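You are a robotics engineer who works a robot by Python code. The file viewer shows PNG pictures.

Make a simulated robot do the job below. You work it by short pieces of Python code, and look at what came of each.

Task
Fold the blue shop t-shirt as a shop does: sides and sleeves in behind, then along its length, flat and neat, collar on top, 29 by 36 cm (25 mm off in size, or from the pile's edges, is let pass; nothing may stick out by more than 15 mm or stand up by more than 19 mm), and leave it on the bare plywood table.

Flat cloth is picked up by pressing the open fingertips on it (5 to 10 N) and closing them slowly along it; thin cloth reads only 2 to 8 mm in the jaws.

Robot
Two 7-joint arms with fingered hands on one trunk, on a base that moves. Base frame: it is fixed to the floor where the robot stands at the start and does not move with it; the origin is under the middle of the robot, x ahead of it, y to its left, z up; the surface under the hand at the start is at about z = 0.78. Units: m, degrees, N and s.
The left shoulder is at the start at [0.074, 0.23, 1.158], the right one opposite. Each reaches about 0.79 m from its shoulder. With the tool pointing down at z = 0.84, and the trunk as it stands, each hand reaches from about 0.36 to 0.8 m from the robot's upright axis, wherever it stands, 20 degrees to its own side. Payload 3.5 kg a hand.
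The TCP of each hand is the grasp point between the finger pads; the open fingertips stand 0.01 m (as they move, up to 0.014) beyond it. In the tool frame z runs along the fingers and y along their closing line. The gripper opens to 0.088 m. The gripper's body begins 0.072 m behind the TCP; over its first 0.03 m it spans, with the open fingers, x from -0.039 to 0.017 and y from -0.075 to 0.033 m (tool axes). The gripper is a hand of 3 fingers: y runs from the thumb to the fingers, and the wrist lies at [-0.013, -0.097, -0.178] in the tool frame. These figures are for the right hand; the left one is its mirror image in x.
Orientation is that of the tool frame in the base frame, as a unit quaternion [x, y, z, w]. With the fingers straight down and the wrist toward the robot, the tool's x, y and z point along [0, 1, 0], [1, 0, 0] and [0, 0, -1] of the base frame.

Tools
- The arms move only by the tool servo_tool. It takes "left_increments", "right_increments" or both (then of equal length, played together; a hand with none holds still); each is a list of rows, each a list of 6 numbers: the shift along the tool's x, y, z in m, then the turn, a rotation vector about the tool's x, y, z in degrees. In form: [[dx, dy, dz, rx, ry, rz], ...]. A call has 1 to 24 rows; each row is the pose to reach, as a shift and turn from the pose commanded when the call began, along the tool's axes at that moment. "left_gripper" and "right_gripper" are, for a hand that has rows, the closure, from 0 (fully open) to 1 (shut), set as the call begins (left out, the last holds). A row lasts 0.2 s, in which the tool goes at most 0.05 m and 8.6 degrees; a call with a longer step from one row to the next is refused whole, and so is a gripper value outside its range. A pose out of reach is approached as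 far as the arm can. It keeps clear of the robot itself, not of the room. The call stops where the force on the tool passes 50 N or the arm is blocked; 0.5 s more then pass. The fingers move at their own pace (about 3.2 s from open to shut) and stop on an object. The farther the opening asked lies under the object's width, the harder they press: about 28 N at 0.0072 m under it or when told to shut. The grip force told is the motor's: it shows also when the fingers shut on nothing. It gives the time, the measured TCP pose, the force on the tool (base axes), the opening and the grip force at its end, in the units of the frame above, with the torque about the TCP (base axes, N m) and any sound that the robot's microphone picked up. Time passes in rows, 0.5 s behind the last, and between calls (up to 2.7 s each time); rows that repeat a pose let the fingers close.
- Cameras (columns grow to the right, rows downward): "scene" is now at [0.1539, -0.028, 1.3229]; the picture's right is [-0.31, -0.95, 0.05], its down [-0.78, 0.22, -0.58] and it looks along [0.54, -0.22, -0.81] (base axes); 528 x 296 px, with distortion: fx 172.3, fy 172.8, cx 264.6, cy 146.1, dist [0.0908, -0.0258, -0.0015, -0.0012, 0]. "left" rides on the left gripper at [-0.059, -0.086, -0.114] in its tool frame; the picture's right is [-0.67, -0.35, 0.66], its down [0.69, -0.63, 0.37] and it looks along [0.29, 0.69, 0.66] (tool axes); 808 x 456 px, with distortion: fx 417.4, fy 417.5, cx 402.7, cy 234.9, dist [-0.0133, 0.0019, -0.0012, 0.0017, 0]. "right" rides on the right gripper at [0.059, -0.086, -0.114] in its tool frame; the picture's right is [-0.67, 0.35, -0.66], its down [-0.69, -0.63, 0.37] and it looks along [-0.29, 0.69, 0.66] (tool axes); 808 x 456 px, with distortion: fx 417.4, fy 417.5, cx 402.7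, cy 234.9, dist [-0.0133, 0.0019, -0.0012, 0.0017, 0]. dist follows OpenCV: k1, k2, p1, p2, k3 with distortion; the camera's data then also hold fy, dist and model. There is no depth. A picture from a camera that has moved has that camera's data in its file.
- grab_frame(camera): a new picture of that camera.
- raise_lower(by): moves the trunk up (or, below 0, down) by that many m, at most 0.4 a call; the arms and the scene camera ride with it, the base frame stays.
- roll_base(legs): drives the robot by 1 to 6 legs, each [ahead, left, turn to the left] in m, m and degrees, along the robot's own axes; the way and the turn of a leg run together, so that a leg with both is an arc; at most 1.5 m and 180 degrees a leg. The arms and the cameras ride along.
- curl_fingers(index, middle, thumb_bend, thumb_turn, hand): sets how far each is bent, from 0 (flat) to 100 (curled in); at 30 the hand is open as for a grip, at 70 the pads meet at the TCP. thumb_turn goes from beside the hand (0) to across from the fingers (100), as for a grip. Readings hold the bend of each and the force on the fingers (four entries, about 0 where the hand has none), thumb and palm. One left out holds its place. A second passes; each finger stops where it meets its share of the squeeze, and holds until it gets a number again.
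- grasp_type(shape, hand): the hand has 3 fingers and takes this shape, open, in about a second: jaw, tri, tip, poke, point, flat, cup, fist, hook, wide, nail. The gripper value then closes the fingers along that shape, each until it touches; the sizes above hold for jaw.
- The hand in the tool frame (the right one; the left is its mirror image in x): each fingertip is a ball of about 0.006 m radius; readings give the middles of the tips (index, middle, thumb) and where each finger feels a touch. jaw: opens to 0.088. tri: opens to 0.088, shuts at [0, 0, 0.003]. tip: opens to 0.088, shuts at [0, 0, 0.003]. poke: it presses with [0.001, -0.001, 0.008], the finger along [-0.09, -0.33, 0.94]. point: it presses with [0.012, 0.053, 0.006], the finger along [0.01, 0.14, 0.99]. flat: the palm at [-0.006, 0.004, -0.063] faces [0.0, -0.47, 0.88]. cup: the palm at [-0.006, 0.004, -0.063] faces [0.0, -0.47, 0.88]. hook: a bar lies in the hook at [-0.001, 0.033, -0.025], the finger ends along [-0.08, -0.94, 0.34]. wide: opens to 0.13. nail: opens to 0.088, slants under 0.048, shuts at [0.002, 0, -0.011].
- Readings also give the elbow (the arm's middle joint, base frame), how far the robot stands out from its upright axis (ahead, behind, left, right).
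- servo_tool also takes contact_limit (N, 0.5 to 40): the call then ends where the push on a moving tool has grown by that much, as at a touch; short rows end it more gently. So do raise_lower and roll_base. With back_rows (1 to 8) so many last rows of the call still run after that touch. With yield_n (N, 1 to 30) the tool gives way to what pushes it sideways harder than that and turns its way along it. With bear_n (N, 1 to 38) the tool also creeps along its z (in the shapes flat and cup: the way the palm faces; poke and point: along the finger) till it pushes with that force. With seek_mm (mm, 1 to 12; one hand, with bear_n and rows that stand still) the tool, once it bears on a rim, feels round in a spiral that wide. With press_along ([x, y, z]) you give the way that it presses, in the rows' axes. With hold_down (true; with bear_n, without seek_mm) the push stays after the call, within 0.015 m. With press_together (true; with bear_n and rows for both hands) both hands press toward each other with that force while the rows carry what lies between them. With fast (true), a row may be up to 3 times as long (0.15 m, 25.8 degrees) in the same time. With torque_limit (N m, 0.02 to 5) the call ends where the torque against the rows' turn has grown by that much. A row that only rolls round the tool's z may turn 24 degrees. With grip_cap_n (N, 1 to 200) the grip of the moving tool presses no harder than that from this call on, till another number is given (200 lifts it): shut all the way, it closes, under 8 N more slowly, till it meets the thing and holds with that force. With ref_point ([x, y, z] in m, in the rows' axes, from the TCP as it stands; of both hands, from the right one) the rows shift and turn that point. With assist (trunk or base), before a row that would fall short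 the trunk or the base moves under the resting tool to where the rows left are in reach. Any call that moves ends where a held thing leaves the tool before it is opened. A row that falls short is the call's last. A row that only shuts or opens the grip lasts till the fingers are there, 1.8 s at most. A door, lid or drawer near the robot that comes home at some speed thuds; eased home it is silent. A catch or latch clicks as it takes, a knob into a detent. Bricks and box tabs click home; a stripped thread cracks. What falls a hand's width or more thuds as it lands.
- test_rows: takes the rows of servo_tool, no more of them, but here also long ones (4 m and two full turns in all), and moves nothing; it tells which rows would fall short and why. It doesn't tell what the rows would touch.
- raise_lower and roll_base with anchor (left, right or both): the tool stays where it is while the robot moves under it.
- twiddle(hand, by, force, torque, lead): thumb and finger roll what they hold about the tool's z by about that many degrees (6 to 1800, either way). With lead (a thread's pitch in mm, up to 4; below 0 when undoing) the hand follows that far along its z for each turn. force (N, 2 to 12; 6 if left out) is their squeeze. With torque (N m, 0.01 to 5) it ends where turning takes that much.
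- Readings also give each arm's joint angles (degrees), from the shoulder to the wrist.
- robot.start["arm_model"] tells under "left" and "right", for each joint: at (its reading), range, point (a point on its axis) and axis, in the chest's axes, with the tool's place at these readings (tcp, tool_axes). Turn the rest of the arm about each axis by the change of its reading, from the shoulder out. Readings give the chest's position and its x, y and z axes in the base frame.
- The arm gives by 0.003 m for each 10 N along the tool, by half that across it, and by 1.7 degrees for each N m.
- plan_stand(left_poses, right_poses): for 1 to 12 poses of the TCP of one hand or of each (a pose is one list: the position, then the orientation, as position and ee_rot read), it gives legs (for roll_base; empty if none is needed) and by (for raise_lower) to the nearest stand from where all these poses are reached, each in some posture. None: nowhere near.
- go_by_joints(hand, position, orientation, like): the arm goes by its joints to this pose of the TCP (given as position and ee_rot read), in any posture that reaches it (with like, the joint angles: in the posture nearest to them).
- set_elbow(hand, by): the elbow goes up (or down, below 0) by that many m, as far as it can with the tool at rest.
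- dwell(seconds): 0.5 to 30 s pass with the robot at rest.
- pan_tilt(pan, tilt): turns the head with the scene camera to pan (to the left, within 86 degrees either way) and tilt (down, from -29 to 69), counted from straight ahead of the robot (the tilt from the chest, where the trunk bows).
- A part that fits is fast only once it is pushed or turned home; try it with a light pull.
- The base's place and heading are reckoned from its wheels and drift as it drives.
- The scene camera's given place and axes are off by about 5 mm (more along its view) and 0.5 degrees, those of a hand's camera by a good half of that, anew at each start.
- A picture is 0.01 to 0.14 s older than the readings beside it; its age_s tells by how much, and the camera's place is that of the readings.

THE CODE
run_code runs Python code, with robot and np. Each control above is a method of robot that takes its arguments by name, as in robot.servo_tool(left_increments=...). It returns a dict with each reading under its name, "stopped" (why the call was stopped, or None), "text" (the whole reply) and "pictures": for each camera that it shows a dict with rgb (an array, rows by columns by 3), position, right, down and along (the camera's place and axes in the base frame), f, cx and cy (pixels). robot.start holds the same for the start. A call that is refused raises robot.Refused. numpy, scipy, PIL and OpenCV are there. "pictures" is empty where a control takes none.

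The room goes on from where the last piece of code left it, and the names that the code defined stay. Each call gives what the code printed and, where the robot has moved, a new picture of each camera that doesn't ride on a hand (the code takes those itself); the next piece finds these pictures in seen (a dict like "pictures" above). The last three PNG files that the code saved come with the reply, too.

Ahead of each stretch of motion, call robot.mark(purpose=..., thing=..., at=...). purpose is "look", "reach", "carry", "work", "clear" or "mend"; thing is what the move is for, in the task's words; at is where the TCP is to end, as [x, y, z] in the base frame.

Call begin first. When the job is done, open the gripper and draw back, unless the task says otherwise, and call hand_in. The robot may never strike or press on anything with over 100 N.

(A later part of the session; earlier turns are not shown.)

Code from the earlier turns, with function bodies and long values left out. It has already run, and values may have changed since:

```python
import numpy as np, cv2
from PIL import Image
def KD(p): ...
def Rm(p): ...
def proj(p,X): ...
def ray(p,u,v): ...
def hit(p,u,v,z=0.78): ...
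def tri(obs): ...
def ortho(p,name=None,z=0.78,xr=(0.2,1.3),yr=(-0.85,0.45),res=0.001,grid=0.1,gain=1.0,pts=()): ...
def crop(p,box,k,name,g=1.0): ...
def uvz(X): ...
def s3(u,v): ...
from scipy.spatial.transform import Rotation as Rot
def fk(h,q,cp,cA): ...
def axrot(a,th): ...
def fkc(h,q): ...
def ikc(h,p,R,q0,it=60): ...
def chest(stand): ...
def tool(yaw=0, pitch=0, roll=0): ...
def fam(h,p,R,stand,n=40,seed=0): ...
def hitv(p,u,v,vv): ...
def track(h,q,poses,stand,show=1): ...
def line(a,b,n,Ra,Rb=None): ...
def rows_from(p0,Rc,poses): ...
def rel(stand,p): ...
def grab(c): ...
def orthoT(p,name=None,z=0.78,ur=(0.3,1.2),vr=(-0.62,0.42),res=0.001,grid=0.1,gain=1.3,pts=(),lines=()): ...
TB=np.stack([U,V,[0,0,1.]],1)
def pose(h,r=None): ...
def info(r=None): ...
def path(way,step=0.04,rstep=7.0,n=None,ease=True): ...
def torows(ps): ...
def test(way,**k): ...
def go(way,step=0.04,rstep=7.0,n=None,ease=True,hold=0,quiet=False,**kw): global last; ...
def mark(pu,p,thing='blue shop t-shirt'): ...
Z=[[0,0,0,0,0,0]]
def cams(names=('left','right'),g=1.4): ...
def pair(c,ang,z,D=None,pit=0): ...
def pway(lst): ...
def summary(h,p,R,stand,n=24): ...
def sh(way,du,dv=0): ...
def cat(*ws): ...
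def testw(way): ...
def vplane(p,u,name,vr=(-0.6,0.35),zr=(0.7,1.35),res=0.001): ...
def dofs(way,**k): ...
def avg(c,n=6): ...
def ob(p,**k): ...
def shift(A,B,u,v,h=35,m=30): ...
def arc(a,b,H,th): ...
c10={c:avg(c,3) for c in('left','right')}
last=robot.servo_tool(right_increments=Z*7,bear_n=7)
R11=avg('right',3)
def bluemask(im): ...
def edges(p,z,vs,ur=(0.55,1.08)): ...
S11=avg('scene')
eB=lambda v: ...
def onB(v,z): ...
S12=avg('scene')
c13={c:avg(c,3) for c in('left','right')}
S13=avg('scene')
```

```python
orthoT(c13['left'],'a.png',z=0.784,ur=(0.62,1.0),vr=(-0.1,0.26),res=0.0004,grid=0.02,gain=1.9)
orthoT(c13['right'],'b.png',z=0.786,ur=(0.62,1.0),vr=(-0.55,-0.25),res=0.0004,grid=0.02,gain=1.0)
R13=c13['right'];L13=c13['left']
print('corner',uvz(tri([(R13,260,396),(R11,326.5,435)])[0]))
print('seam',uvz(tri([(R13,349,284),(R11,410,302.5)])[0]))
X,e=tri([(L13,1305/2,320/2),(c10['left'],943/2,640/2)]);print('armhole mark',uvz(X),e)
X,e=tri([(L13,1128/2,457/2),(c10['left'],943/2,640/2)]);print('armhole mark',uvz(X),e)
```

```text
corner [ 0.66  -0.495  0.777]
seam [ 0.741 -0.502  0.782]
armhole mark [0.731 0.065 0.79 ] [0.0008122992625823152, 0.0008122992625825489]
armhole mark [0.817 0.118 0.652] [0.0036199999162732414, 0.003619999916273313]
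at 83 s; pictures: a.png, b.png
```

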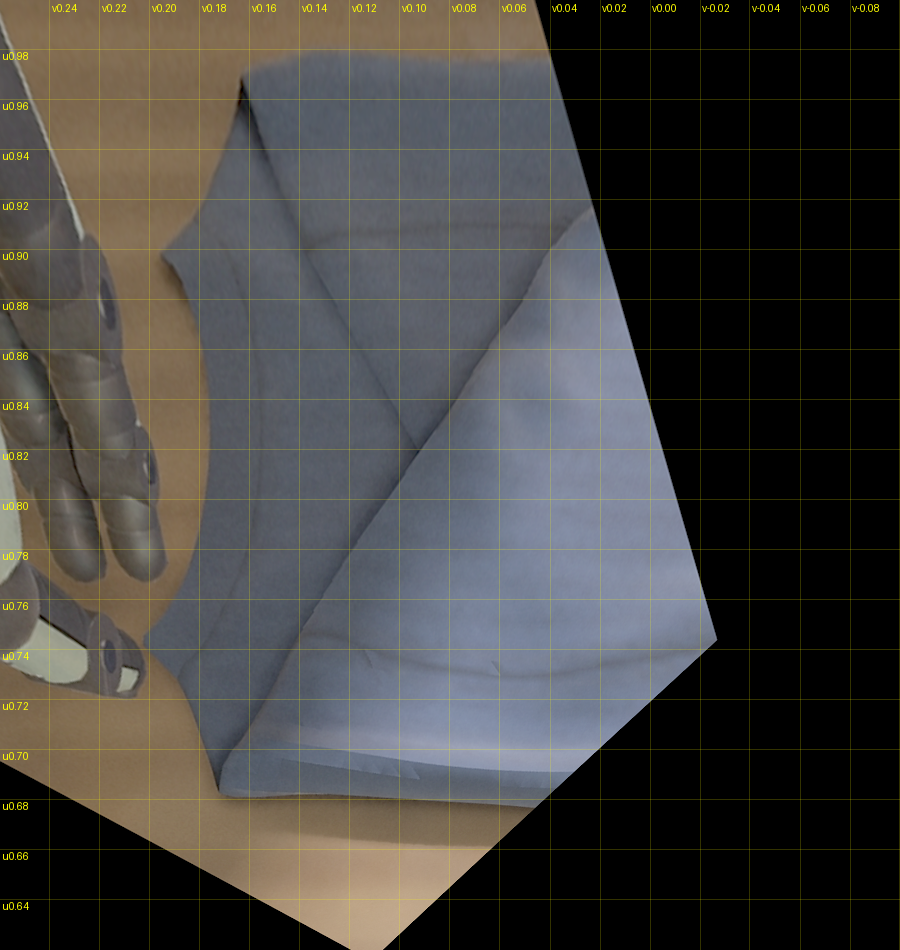

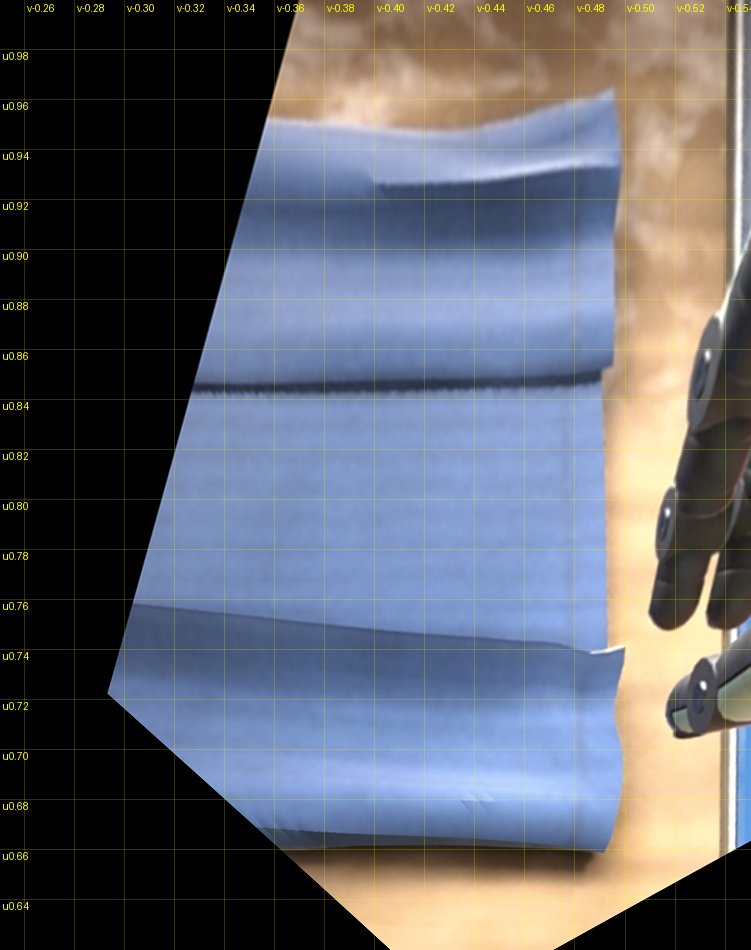

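```python
def short(way):
    t=robot.test_rows(**torows(way))['text'].split('\nleft fingertips')[0].split('\nright fingertips')[0]
    return ' | '.join(l.split('; another')[0].split('; the last')[0].split('; with assist')[0] for l in t.split('\n'))
b0=np.array([0.092,-0.303])
for bs in ((0.25,-0.12),(0.25,-0.09),(0.22,-0.09)):
  for yr in (10,25,40):
    d=np.array(bs)-b0
    w={'left':[((0.76+d[0],0.05+d[1],0.89),tool()),((0.942,0.147,0.87),tool()),((0.942,0.147,0.79),tool()),((0.942,0.0,0.88),tool()),((0.935,bs[1]+0.06,0.88),tool()),((0.932,bs[1]+0.0,0.81),tool())],
       'right':[((0.58+d[0],-0.25+d[1],0.89),tool(yr/2)),((0.695,0.157,0.87),tool(yr)),((0.695,0.157,0.79),tool(yr)),((0.69,0.0,0.88),tool(yr)),((0.685,bs[1]+0.06,0.88),tool(yr)),((0.68,bs[1]+0.0,0.81),tool(yr))]}
    print(bs,yr,short(sh(w,*d)))
```

```text
(0.25, -0.12) 10 right hand would fall short: row 2, 3, 4 (row 2: the arm would meet the robot's body; short by 0.056 m and 1.0 degrees
(0.25, -0.12) 25 right hand would fall short: row 2, 3 (row 2: the arm would meet the robot's body; short by 0.023 m and 1.0 degrees
(0.25, -0.12) 40 right hand would fall short: row 3 (row 3: the arm would meet the robot's body; short by 0.03 m and 0.0 degrees
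(0.25, -0.09) 10 right hand would fall short: row 2, 3 (row 2: the arm would meet the robot's body; short by 0.025 m and 1.0 degrees
(0.25, -0.09) 25 every row is in reach
(0.25, -0.09) 40 every row is in reach
(0.22, -0.09) 10 left hand would fall short: row 6 (row 6: the arm is stretched; short by 0.007 m and 0.0 degrees | right hand would fall short: row 2, 3 (row 2: the arm would meet the robot's body; short by 0.025 m and 1.0 degrees
(0.22, -0.09) 25 left hand would fall short: row 6 (row 6: the arm is stretched; short by 0.007 m and 0.0 degrees
(0.22, -0.09) 40 left hand would fall short: row 6 (row 6: the arm is stretched; short by 0.007 m and 0.0 degrees
at 83 s; pictures: scene
```

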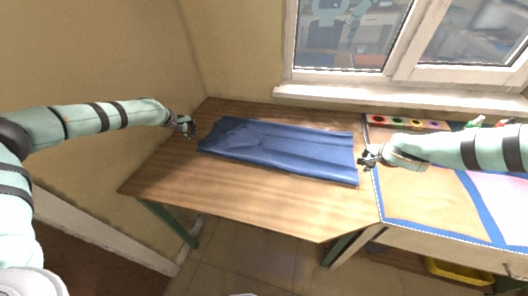

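```python
bs=np.array([0.25,-0.08]);d=bs-b0
PL=np.array([0.945,0.143,0.875]);PR=np.array([0.6905,0.150,0.875])
w={'left':[(PL,tool(0,-5)),((*PL[:2],0.788),tool(0,-5))],'right':[(PR,tool(25,5)),((*PR[:2],0.788),tool(25,5))]}
pre={'left':[((0.76,0.05,0.885),tool())],'right':[((0.58,-0.27,0.885),tool(12))]}
print(short(cat(pre,sh(w,*d))))
mark('reach',PL)
dofs(cat(pre,sh({h:v[:1] for h,v in w.items()},*d)),step=0.04,left_gripper=0.75,right_gripper=0.75)
c14={c:avg(c,3) for c in('left','right')}
for c,f in zip(c14,'ab'): Image.fromarray((255*(c14[c]['rgb']/255.)**(1/1.3)).astype(np.uint8)).resize((1616,912),Image.BICUBIC).save(f+'.png')
```

```text
every row is in reach
t 86.3 stopped None base [ 0.092 -0.303] -0.4 chest z 1.1298
left [ 0.788  -0.0806  0.8749] ypr [ 0.1 -5.   0.1] F [ 0.7 -0.1  0.5] w 0.0224 gf 0.0 [0.0, 0.0, 0.0, 0.0, 0.0, 0.0] el [0.455 0.048 1.152] q [ 94.  48. -97.  63.  96. -53.  58.]
right [ 0.5322 -0.0725  0.8756] ypr [24.9  4.5 -0.1] F [ 0.8 -1.1  1.3] w 0.0226 gf 0.0 [0.0, 0.0, 0.0, 0.0, 0.1, 0.1] el [ 0.436 -0.39   1.173] q [ 114.   -1.  -99.   78. -142.   69. -102.]
at 86 s; pictures: scene, a.png, b.png
```

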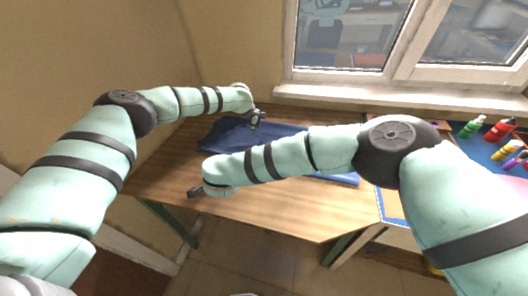

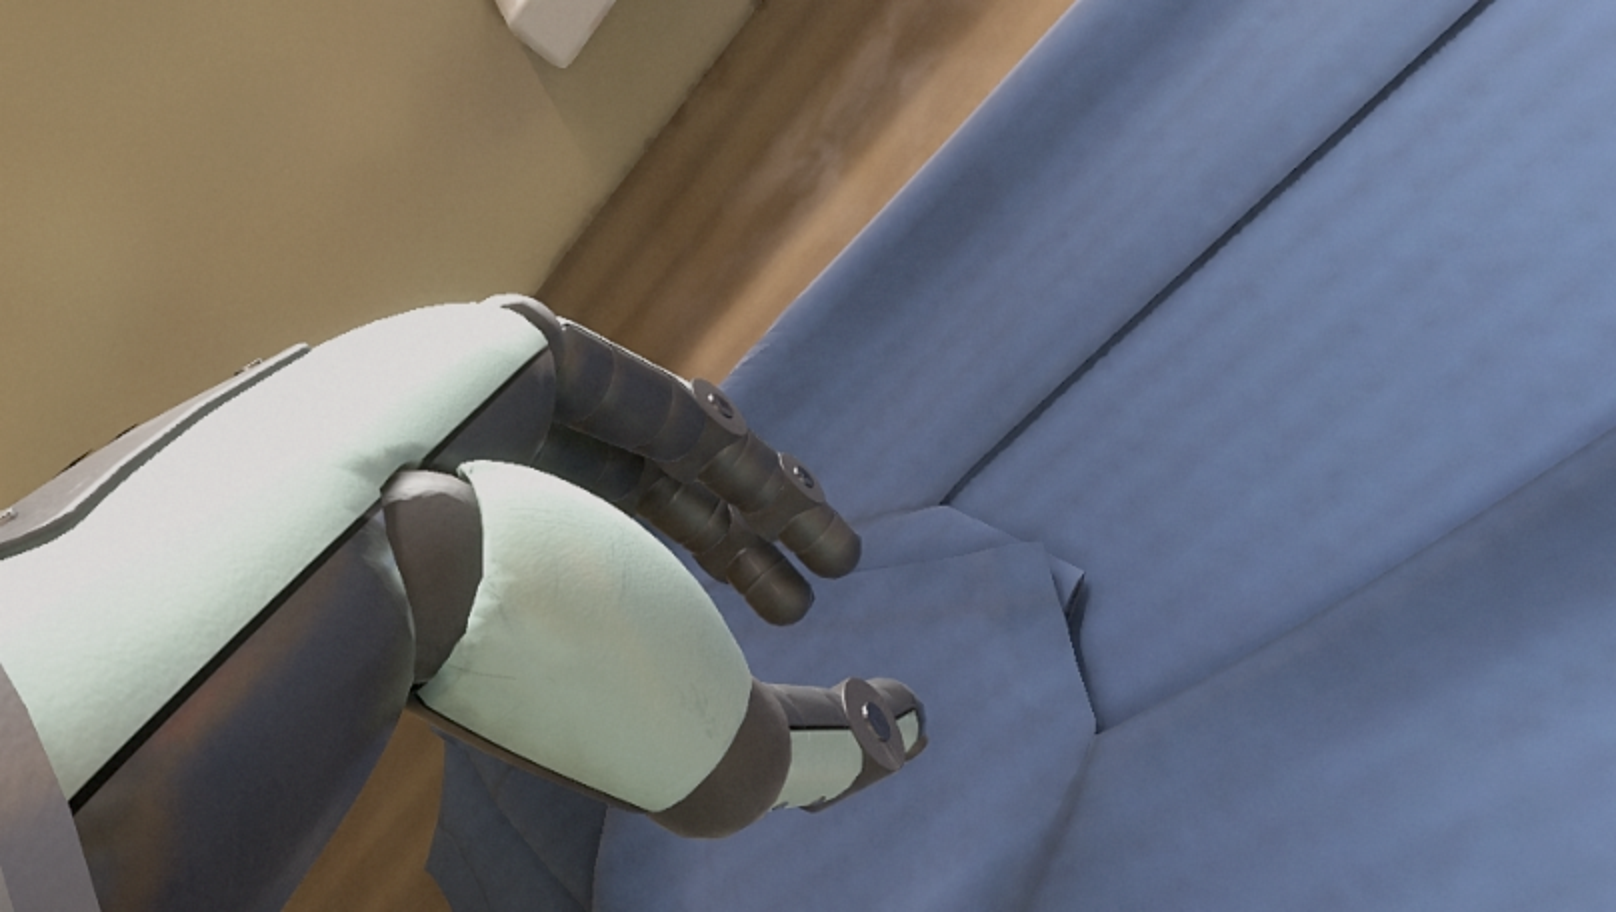

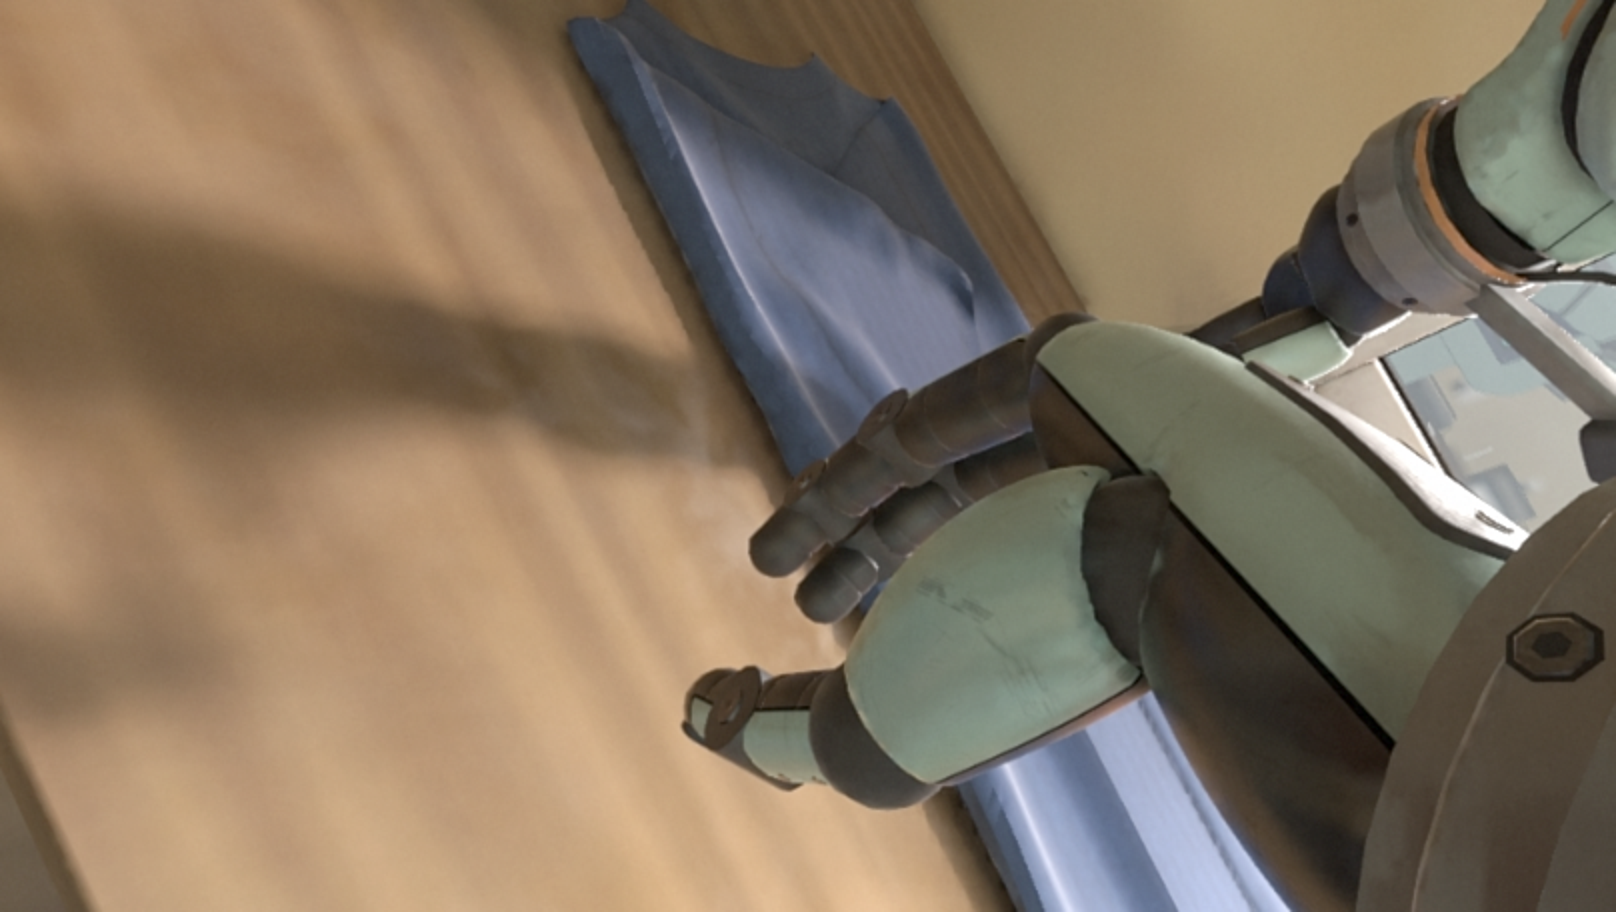

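```python
print(last['stands out'])
for bs,yr in (((0.225,-0.093),25),((0.225,-0.10),30),((0.21,-0.10),30),((0.225,-0.105),35)):
    d=np.array(bs)-b0
    w={'left':[(PL,tool(0,-5)),((*PL[:2],0.788),tool(0,-5))],'right':[(PR,tool(yr,5)),((*PR[:2],0.788),tool(yr,5))]}
    print(bs,yr,short(sh(w,*d)))
L14=c14['left'];R14=c14['right']
for n,a,b in (('near corner',(1090/2,768/2),(570/2,22/2)),('far corner',(751/2,228/2),(892/2,98/2)),('far collar',(751/2,353/2),(814/2,53/2))):
    X,e=tri([(L13,*a),(R14,*b)]);print(n,uvz(X),np.round(e,4))
```

```text
[0.74, 0.26, 0.43, 0.31]
(0.225, -0.093) 25 every row is in reach
(0.225, -0.1) 30 every row is in reach
(0.21, -0.1) 30 every row is in reach
(0.225, -0.105) 35 every row is in reach
near corner [0.683 0.169 0.787] [0.0029 0.0029]
far corner [0.959 0.162 0.787] [0.0007 0.0007]
far collar [0.906 0.196 0.778] [0.0005 0.0005]
at 86 s; pictures: scene
```

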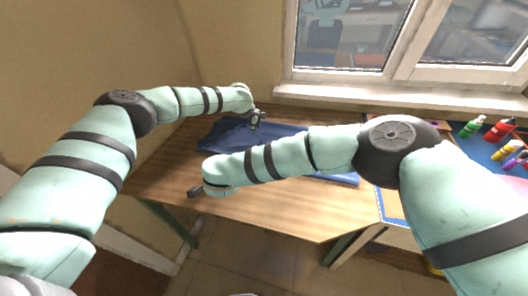

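```python
bs=np.array([0.218,-0.105]);d=bs-b0;YR=33
PL=np.array([0.947,0.143,0.865]);PR=np.array([0.6905,0.150,0.865])
w={'left':[(PL,tool(0,-5)),((*PL[:2],0.788),tool(0,-5))],'right':[(PR,tool(YR,5)),((*PR[:2],0.788),tool(YR,5))]}
t=short(sh(w,*d));print(t);assert 'every' in t
mark('reach',PL)
dofs(sh({h:v[:1] for h,v in w.items()},*d),step=0.02)
print(last['stands out'])
if bs[1]+last['stands out'][2]<0.318:
    hd=np.radians(last['robot x, y, heading'][2]+18);leg=np.array([[np.cos(hd),np.sin(hd)],[-np.sin(hd),np.cos(hd)]])@d
    last=robot.roll_base(legs=[[float(leg[0]),float(leg[1]),0]]);info()
    c15={c:avg(c,3) for c in('left','right')}
    orthoT(c15['left'],'a.png',z=0.787,ur=(0.86,1.06),vr=(0.0,0.26),res=0.00025,grid=0.02,gain=1.9)
    orthoT(c15['right'],'b.png',z=0.787,ur=(0.62,0.82),vr=(0.0,0.26),res=0.00025,grid=0.02,gain=1.9)
```

```text
every row is in reach
t 88.3 stopped None base [ 0.092 -0.303] -0.4 chest z 1.1307
left [ 0.8206 -0.0549  0.8659] ypr [-0.  -5.3 -0. ] F [ 0.8 -1.6 -0.5] w 0.0224 gf 0.1 [0.0, 0.0, 0.1, 0.0, 0.1, 0.0] el [0.465 0.023 1.124] q [ 90.  42. -91.  44. 103. -53.  41.]
right [ 0.5654 -0.0488  0.8654] ypr [32.9  5.1 -0. ] F [-0.4 -1.1  1.1] w 0.0226 gf 0.1 [0.0, 0.0, 0.0, 0.0, 0.0, 0.0] el [ 0.436 -0.388  1.139] q [ 107.   -4.  -96.   66. -140.   59. -116.]
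[0.78, 0.26, 0.4, 0.31]
t 90.6 stopped None base [ 0.221 -0.108] -0.5 chest z 1.1307
left [0.945  0.1383 0.866 ] ypr [-0.  -5.3 -0. ] F [ 0.9 -0.2  0. ] w 0.0224 gf 0.0 [0.0, 0.1, 0.0, 0.1, 0.1, 0.0] el [0.589 0.217 1.124] q [ 90.  42. -91.  44. 103. -53.  41.]
right [0.6894 0.145  0.8654] ypr [32.9  5.1 -0. ] F [-0.1 -0.   0.9] w 0.0226 gf 0.1 [0.1, 0.0, 0.0, 0.0, 0.0, 0.0] el [ 0.56  -0.194  1.14 ] q [ 107.   -4.  -96.   66. -140.   59. -116.]
at 91 s; pictures: scene, a.png, b.png
```

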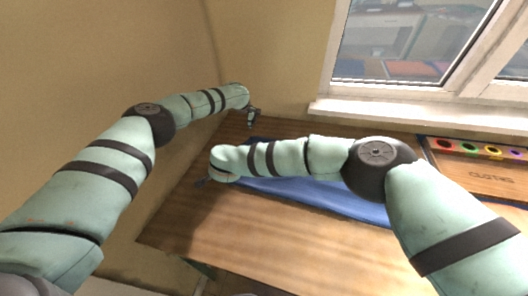

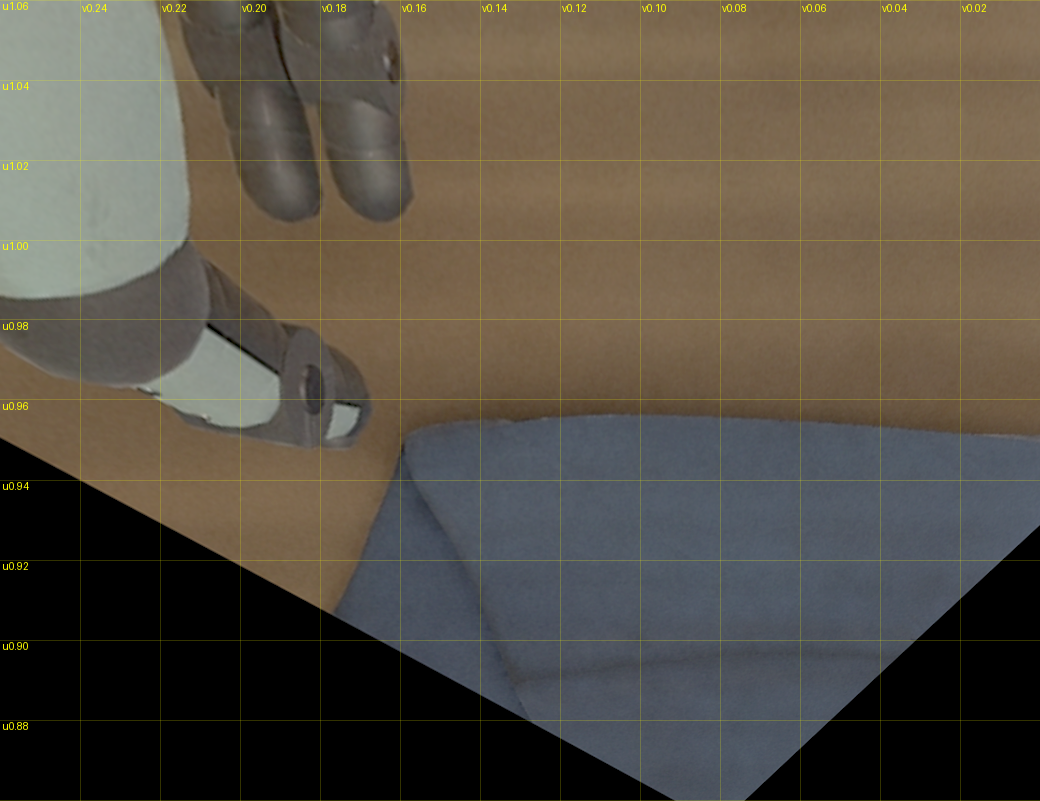

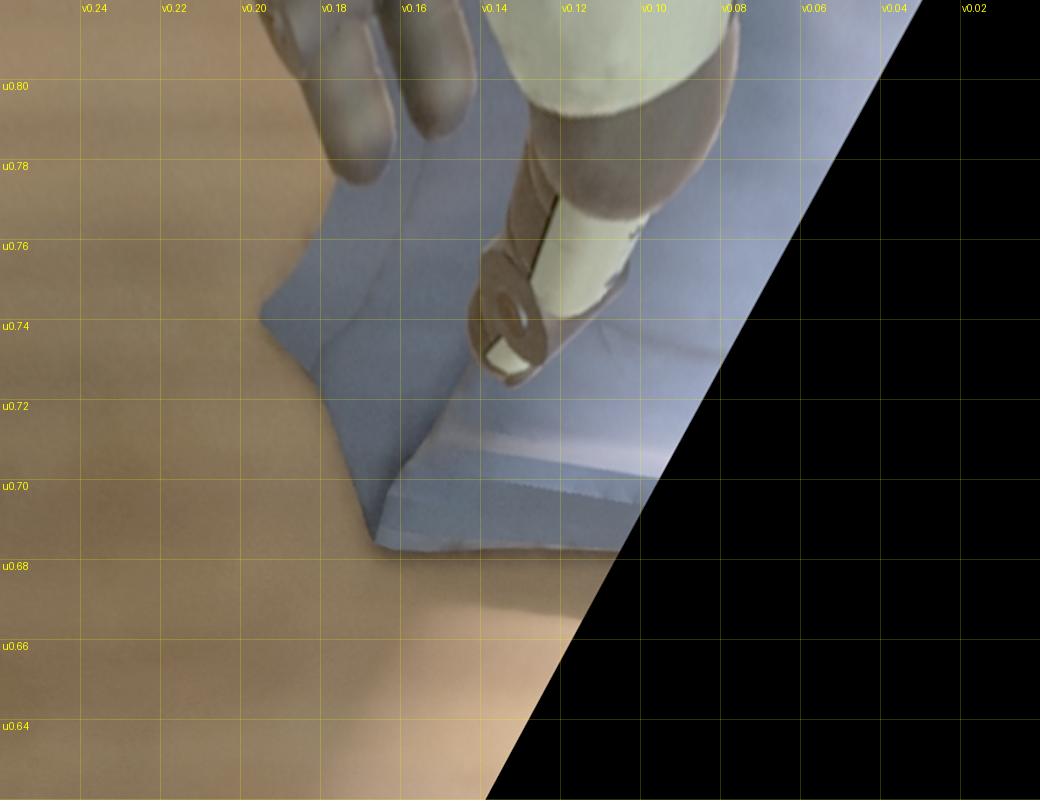

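```python
GL3=np.array([0.941,0.140]);GR3=np.array([0.690,0.142])
mark('reach',(*GL3,0.792))
dofs({'left':[((*GL3,0.83),tool(0,-5)),((*GL3,0.798),tool(0,-5))],'right':[((*GR3,0.83),tool(YR,5)),((*GR3,0.798),tool(YR,5))]},step=0.02)
last=robot.servo_tool(left_increments=Z*8,right_increments=Z*8,bear_n=6.5);info();print(last['stands out'])
c16=cams(g=1.6)
```

```text
t 92.3 stopped None base [ 0.221 -0.108] -0.5 chest z 1.1306
left [0.9412 0.1406 0.7978] ypr [-0.  -4.9 -0.1] F [ 0.9 -0.4  0.6] w 0.0224 gf 0.2 [0.0, 0.1, 0.0, 0.0, 0.0, 0.0] el [0.588 0.2   1.081] q [ 83.  36. -90.  36. 101. -46.  36.]
right [0.6895 0.1424 0.7981] ypr [32.9  5.1 -0. ] F [0.4 0.1 1.6] w 0.0226 gf 0.0 [0.0, 0.0, 0.0, 0.0, 0.1, 0.0] el [ 0.551 -0.19   1.084] q [  97.   -8.  -98.   59. -148.   56. -115.]
t 94.6 stopped None base [ 0.221 -0.108] -0.5 chest z 1.1306
left [0.9411 0.1394 0.7915] ypr [-0.  -4.7 -0.1] F [ 1.7 -1.8  7.4] w 0.0196 gf 0.1 [4.4, 0.0, 0.0, 0.0, 0.0, 0.0] el [0.588 0.195 1.074] q [ 82.  35. -90.  34. 101. -45.  35.]
right [0.6902 0.142  0.7918] ypr [32.9  5.2 -0. ] F [0.1 0.3 3.2] w 0.0228 gf 0.1 [0.0, 0.0, 0.0, 0.0, 0.9, 0.0] el [ 0.548 -0.189  1.078] q [  96.   -9.  -98.   57. -148.   55. -116.]
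  > left_touch: [[-0.0082, 0.0169, 0.0108], -, -]
  > right_touch: [-, -, [0.0035, -0.0202, 0.0105]]
[0.77, 0.26, 0.38, 0.32]
at 95 s; pictures: scene, a.png, b.png
```

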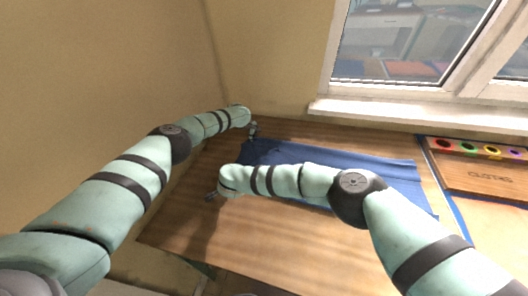

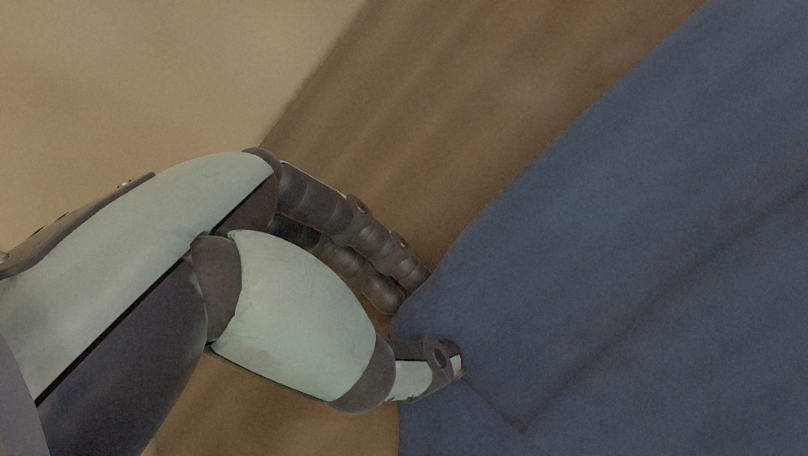

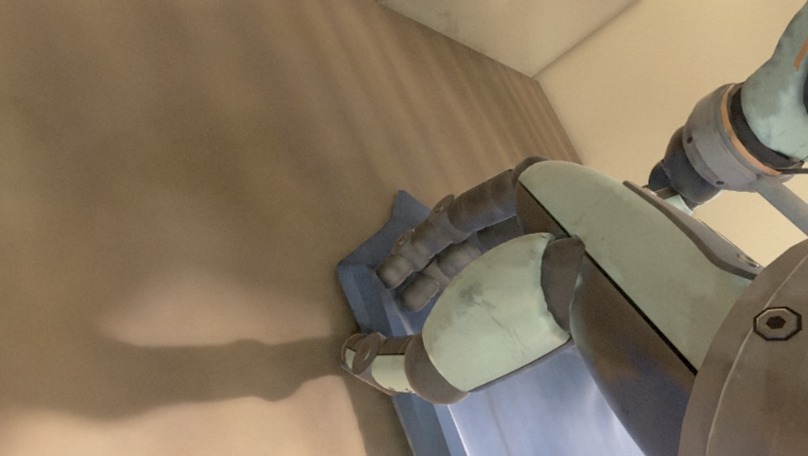

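```python
last=robot.servo_tool(left_increments=Z*3,right_increments=Z*3,bear_n=6.5);info()
def inc(h,dv): return list(map(float,pose(h)[1].T@np.array(dv)))+[0,0,0]
fr=[0.3,0.6,0.85,1,1,1]
a=np.radians(YR)
last=robot.servo_tool(left_increments=[inc('left',[-0.008*f,0,0]) for f in fr],right_increments=[inc('right',[0.009*f*np.cos(a),0.009*f*np.sin(a),0]) for f in fr],bear_n=6.5,left_gripper=1,right_gripper=1);info()
c16=cams(g=1.6)
```

```text
t 95.7 stopped None base [ 0.221 -0.108] -0.5 chest z 1.1307
left [0.94   0.1407 0.7911] ypr [ 0.1 -4.7 -0.1] F [-0.2  0.5  6.9] w 0.0218 gf 0.2 [4.6, 0.0, 0.1, 0.0, 0.1, 0.1] el [0.588 0.196 1.075] q [ 82.  35. -90.  35. 100. -45.  35.]
right [0.6901 0.1421 0.7918] ypr [32.9  5.2 -0. ] F [-0.3  0.   6.7] w 0.0226 gf 0.0 [0.0, 0.0, 0.0, 0.0, 2.4, 0.0] el [ 0.548 -0.189  1.078] q [  96.   -9.  -98.   57. -148.   55. -115.]
  > left_touch: [[-0.0085, 0.018, 0.0104], -, -]
  > right_touch: [-, -, [0.0027, -0.0196, 0.0095]]
t 97.3 stopped None base [ 0.221 -0.108] -0.5 chest z 1.1306
left [0.9317 0.1395 0.7917] ypr [-0.  -4.7 -0.1] F [ 0.2 -0.4  7.2] w 0.0 gf 27.5 [0.0, 0.1, 0.0, 0.0, 0.0, 0.0] el [0.586 0.21  1.081] q [ 83.  38. -92.  41.  98. -44.  40.]
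right [0.698  0.1469 0.7926] ypr [32.8  5.3  0. ] F [-0.2 -0.4  6.1] w 0.0 gf 28.5 [0.0, 0.0, 0.0, 0.0, 0.0, 0.0] el [ 0.543 -0.182  1.075] q [  96.  -11.  -98.   53. -146.   53. -118.]
at 97 s; pictures: scene, a.png, b.png
```

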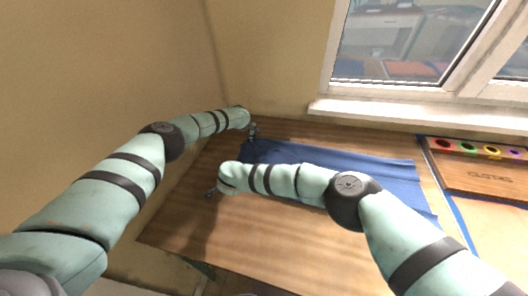

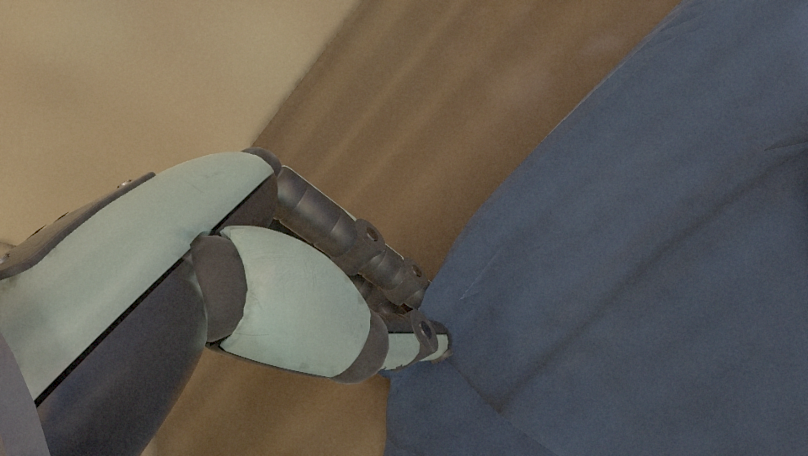

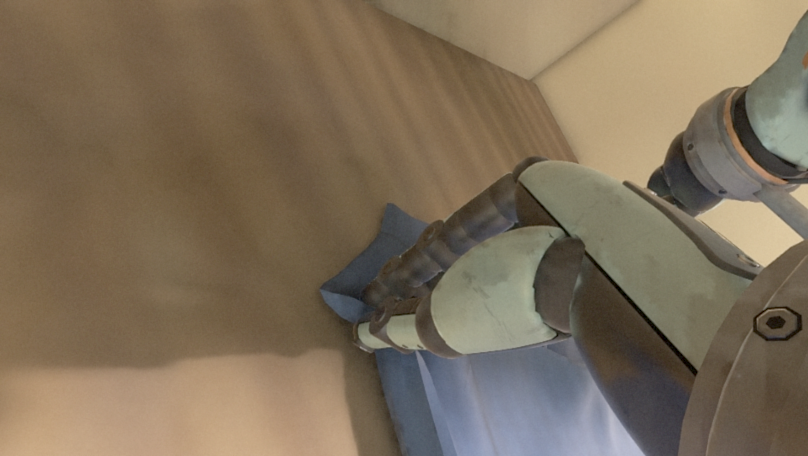

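```python
pL,_=pose('left');pR,_=pose('right')
def rl(deg,R): return Rot.from_euler('x',deg,degrees=True).as_matrix()@R   # >0: fingertips trail to the left
def st3(dv,z,rL,rR,yr=YR,pl=-5):
    du=-0.015*dv/0.58
    return (np.array([pL[0]+du,pL[1]-dv*0.985,z]),rl(rL,tool(0,pl))),(np.array([pR[0]+du,pR[1]-dv*1.005,z]),rl(rR,tool(yr,5)))
def w3(lst):
    a=[st3(*x) for x in lst];return {'left':[x[0] for x in a],'right':[x[1] for x in a]}
ph1=w3([(0.02,0.845,3,5),(0.07,0.89,8,12),(0.14,0.905,13,20)])
for db,du in ((0.40,0.03),(0.42,0.03),(0.38,0.03)):
    for rL,rR in ((25,35),(30,45),(15,30)):
        ph2=w3([(0.585,0.82,rL,rR)])
        print(db,du,rL,rR,short(cat(ph1,sh(ph2,du,-db))))
print(Rot.from_euler('x',25,degrees=True).apply([0,0,-1]))
```

```text
0.4 0.03 25 35 right hand would fall short: row 3, 4 (row 3: joint 5 at its end (1 is at the shoulder); short by 0.023 m and 3.0 degrees
0.4 0.03 30 45 right hand would fall short: row 3, 4 (row 3: joint 5 at its end (1 is at the shoulder); short by 0.023 m and 3.0 degrees
0.4 0.03 15 30 right hand would fall short: row 3, 4 (row 3: joint 5 at its end (1 is at the shoulder); short by 0.023 m and 3.0 degrees
0.42 0.03 25 35 right hand would fall short: row 3, 4 (row 3: joint 5 at its end (1 is at the shoulder); short by 0.023 m and 3.0 degrees
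0.42 0.03 30 45 right hand would fall short: row 3, 4 (row 3: joint 5 at its end (1 is at the shoulder); short by 0.023 m and 3.0 degrees
0.42 0.03 15 30 right hand would fall short: row 3, 4 (row 3: joint 5 at its end (1 is at the shoulder); short by 0.023 m and 3.0 degrees
0.38 0.03 25 35 right hand would fall short: row 3, 4 (row 3: joint 5 at its end (1 is at the shoulder); short by 0.023 m and 3.0 degrees
0.38 0.03 30 45 left hand would fall short: row 4 (row 4: the arm would meet the other arm; short by 0.008 m and 1.0 degrees | right hand would fall short: row 3, 4 (row 3: joint 5 at its end (1 is at the shoulder); short by 0.023 m and 3.0 degrees
0.38 0.03 15 30 right hand would fall short: row 3, 4 (row 3: joint 5 at its end (1 is at the shoulder); short by 0.023 m and 3.0 degrees
[ 0.          0.42261826 -0.90630779]
at 97 s; pictures: scene
```

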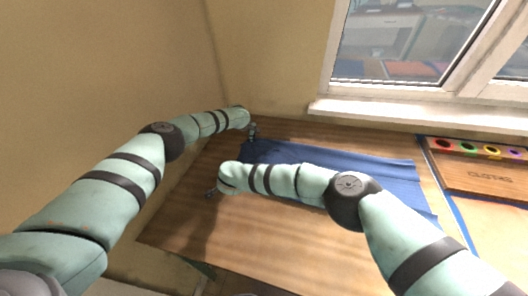

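```python
for dvr in (0.09,0.13):
  for rL,rR in ((25,35),(20,20),(20,10)):
    for yr in (20,33,45):
        ph1=w3([(0.02,0.845,rL*.1,rR*.1),(0.07,0.895,rL*.3,rR*.3,(yr+YR)/2)])
        ph2=w3([(0.585-0.02,0.86,rL*.8,rR*.8,yr),(0.585,0.815,rL,rR,yr)])
        print(dvr,rL,rR,yr,short(cat(ph1,sh(ph2,0.0,-(0.585-dvr))))[:170])
```

```text
0.09 25 35 20 right hand would fall short: row 3, 4 (row 3: joint 5 at its end (1 is at the shoulder); short by 0.017 m and 8.0 degrees
0.09 25 35 33 right hand would fall short: row 3, 4 (row 3: joint 5 at its end (1 is at the shoulder); short by 0.023 m and 11.0 degrees
0.09 25 35 45 right hand would fall short: row 3, 4 (row 3: joint 5 at its end (1 is at the shoulder); short by 0.022 m and 11.0 degrees
0.09 20 20 20 right hand would fall short: row 4 (row 4: joint 5 at its end (1 is at the shoulder); short by 0.029 m and 2.0 degrees
0.09 20 20 33 right hand would fall short: row 3, 4 (row 3: joint 5 at its end (1 is at the shoulder); short by 0.005 m and 1.0 degrees
0.09 20 20 45 right hand would fall short: row 4 (row 4: joint 5 at its end (1 is at the shoulder); short by 0.048 m and 4.0 degrees
0.09 20 10 20 every row is in reach
0.09 20 10 33 right hand would fall short: row 4 (row 4: joint 5 at its end (1 is at the shoulder); short by 0.005 m and 0.0 degrees
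0.09 20 10 45 every row is in reach
0.13 25 35 20 right hand would fall short: row 3, 4 (row 3: joint 5 at its end (1 is at the shoulder); short by 0.032 m and 10.0 degrees
0.13 25 35 33 right hand would fall short: row 3, 4 (row 3: joint 5 at its end (1 is at the shoulder); short by 0.037 m and 12.0 degrees
0.13 25 35 45 right hand would fall short: row 3, 4 (row 3: joint 5 at its end (1 is at the shoulder); short by 0.034 m and 11.0 degrees
0.13 20 20 20 right hand would fall short: row 4 (row 4: joint 5 at its end (1 is at the shoulder); short by 0.048 m and 4.0 degrees
0.13 20 20 33 right hand would fall short: row 3, 4 (row 3: joint 5 at its end (1 is at the shoulder); short by 0.014 m and 3.0 degrees
0.13 20 20 45 right hand would fall short: row 4 (row 4: joint 5 at its end (1 is at the shoulder); short by 0.049 m and 4.0 degrees
0.13 20 10 20 every row is in reach
0.13 20 10 33 right hand would fall short: row 4 (row 4: joint 5 at its end (1 is at the shoulder); short by 0.025 m and 1.0 degrees
0.13 20 10 45 right hand would fall short: row 4 (row 4: joint 5 at its end (1 is at the shoulder); short by 0.006 m and 0.0 degrees
at 97 s; pictures: scene
```

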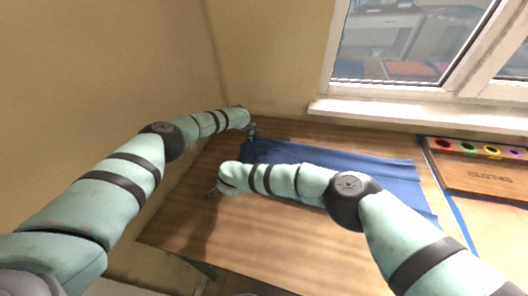

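```python
def st3(dv,z,rL,rR,yr=YR,pr=5,pl=-5):
    du=-0.015*dv/0.58
    return (np.array([pL[0]+du,pL[1]-dv*0.985,z]),rl(rL,tool(0,pl))),(np.array([pR[0]+du,pR[1]-dv*1.005,z]),rl(rR,tool(yr,pr)))
for dvr in (0.12,0.16):
  for rL,rR in ((25,35),(22,25)):
    for yr,pr in ((10,-5),(20,-10),(20,-20),(33,-15),(5,-15)):
        ph1=w3([(0.02,0.845,rL*.1,rR*.1),(0.07,0.895,rL*.3,rR*.3,(yr+YR)/2,(pr+5)/2)])
        ph2=w3([(0.585-0.02,0.86,rL*.8,rR*.8,yr,pr,0),(0.585,0.815,rL,rR,yr,pr,0)])
        print(dvr,rL,rR,yr,pr,short(cat(ph1,sh(ph2,0.0,-(0.585-dvr))))[:150])
```

```text
0.12 25 35 10 -5 right hand would fall short: row 4 (row 4: joint 5 at its end (1 is at the shoulder); short by 0.029 m and 4.0 degrees
0.12 25 35 20 -10 every row is in reach
0.12 25 35 20 -20 every row is in reach
0.12 25 35 33 -15 every row is in reach
0.12 25 35 5 -15 every row is in reach
0.12 22 25 10 -5 every row is in reach
0.12 22 25 20 -10 every row is in reach
0.12 22 25 20 -20 every row is in reach
0.12 22 25 33 -15 every row is in reach
0.12 22 25 5 -15 every row is in reach
0.16 25 35 10 -5 right hand would fall short: row 4 (row 4: joint 5 at its end (1 is at the shoulder); short by 0.035 m and 5.0 degrees
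0.16 25 35 20 -10 every row is in reach
0.16 25 35 20 -20 every row is in reach
0.16 25 35 33 -15 every row is in reach
0.16 25 35 5 -15 every row is in reach
0.16 22 25 10 -5 every row is in reach
0.16 22 25 20 -10 every row is in reach
0.16 22 25 20 -20 every row is in reach
0.16 22 25 33 -15 every row is in reach
0.16 22 25 5 -15 every row is in reach
at 97 s; pictures: scene
```

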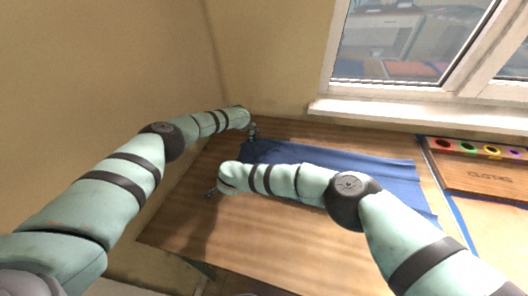

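```python
ph1=w3([(0.018,0.84,3,4,32,3,-4),(0.08,0.895,10,14,27,-4,-2)])
mark('work',st3(0.585,0.815,25,35)[0][0])
dofs(ph1,step=0.022,rstep=4);print(last['stands out'])
c17=cams(('left','right','scene'),g=1.5)
```

```text
t 100.2 stopped None base [ 0.221 -0.108] -0.5 chest z 1.1306
left [0.9302 0.062  0.8909] ypr [ 0.4 -2.2  9.8] F [ 0.8 -0.9  0.3] w 0.0 gf 28.0 [0.0, 0.0, 0.0, 0.0, 0.0, 0.0] el [0.598 0.183 1.157] q [ 98.  38. -99.  57.  90. -61.  67.]
right [0.697  0.0665 0.8932] ypr [27.3  2.1 12.2] F [-0.2  1.1  1.2] w 0.0 gf 28.0 [0.1, 0.1, 0.1, 0.0, 0.0, 0.1] el [ 0.596 -0.301  1.147] q [ 102.   17.  -90.   88. -142.   58. -109.]
[0.75, 0.26, 0.38, 0.3]
at 100 s; pictures: scene, a.png, b.png, c.png
```

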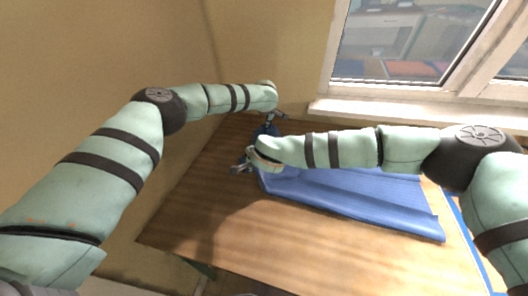

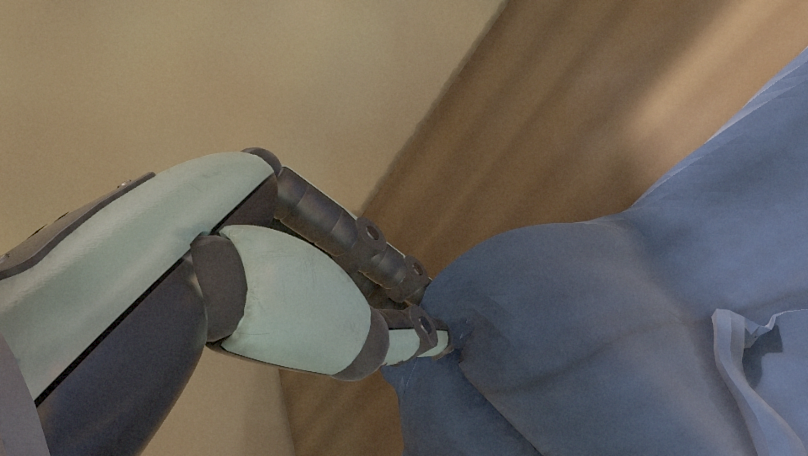

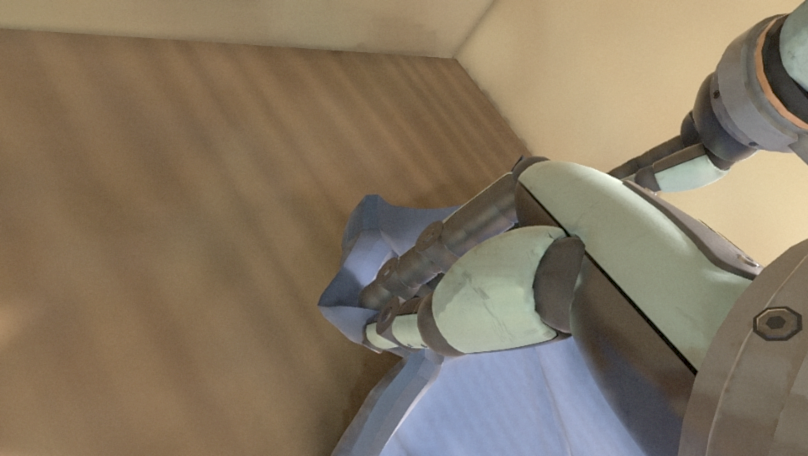

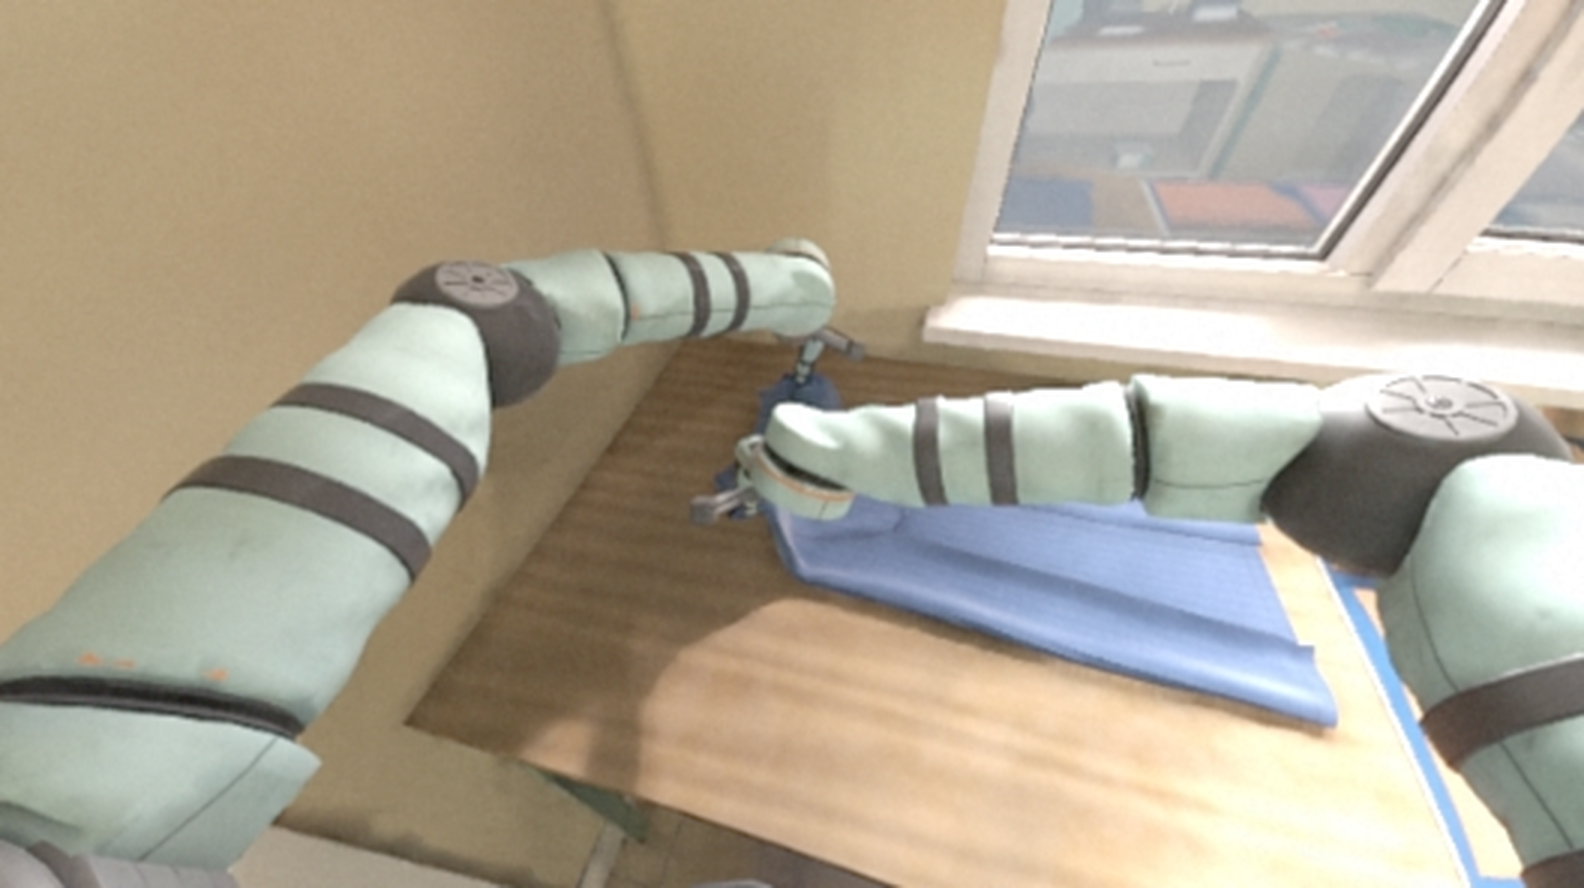

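```python
print('hem corner',uvz(hit(c17['scene'],1335/3-.33,725/3-.33,0.785)))
def drive(du,dv):
    global last
    hd=np.radians(last['robot x, y, heading'][2]+18);leg=np.array([[np.cos(hd),np.sin(hd)],[-np.sin(hd),np.cos(hd)]])@[du,dv]
    last=robot.roll_base(legs=[[float(leg[0]),float(leg[1]),0]]);info()
drive(-0.004,-0.20)
c18=cams(('left','right','scene'),g=1.4)
print('hem corner guess',proj(c18['scene'],TB@np.array([0.662,-0.495,0.785]))*3)
```

```text
hem corner [ 0.661 -0.493  0.785]
t 102.7 stopped None base [ 0.216 -0.314] -0.9 chest z 1.1306
left [ 0.9286 -0.1448  0.8909] ypr [ 0.2 -2.2  9.8] F [-0.4 -0.9  0.2] w 0.0 gf 27.6 [0.0, 0.0, 0.0, 0.1, 0.0, 0.0] el [ 0.597 -0.023  1.157] q [ 98.  38. -99.  57.  90. -61.  67.]
right [ 0.6952 -0.1388  0.8933] ypr [27.2  2.1 12.4] F [-0.7  1.3  1.2] w 0.0 gf 27.6 [0.0, 0.0, 0.0, 0.0, 0.1, 0.1] el [ 0.594 -0.505  1.146] q [ 102.   17.  -90.   88. -142.   58. -109.]
hem corner guess [[1079.94970563  661.61608236]]
at 103 s; pictures: scene, a.png, b.png, c.png
```

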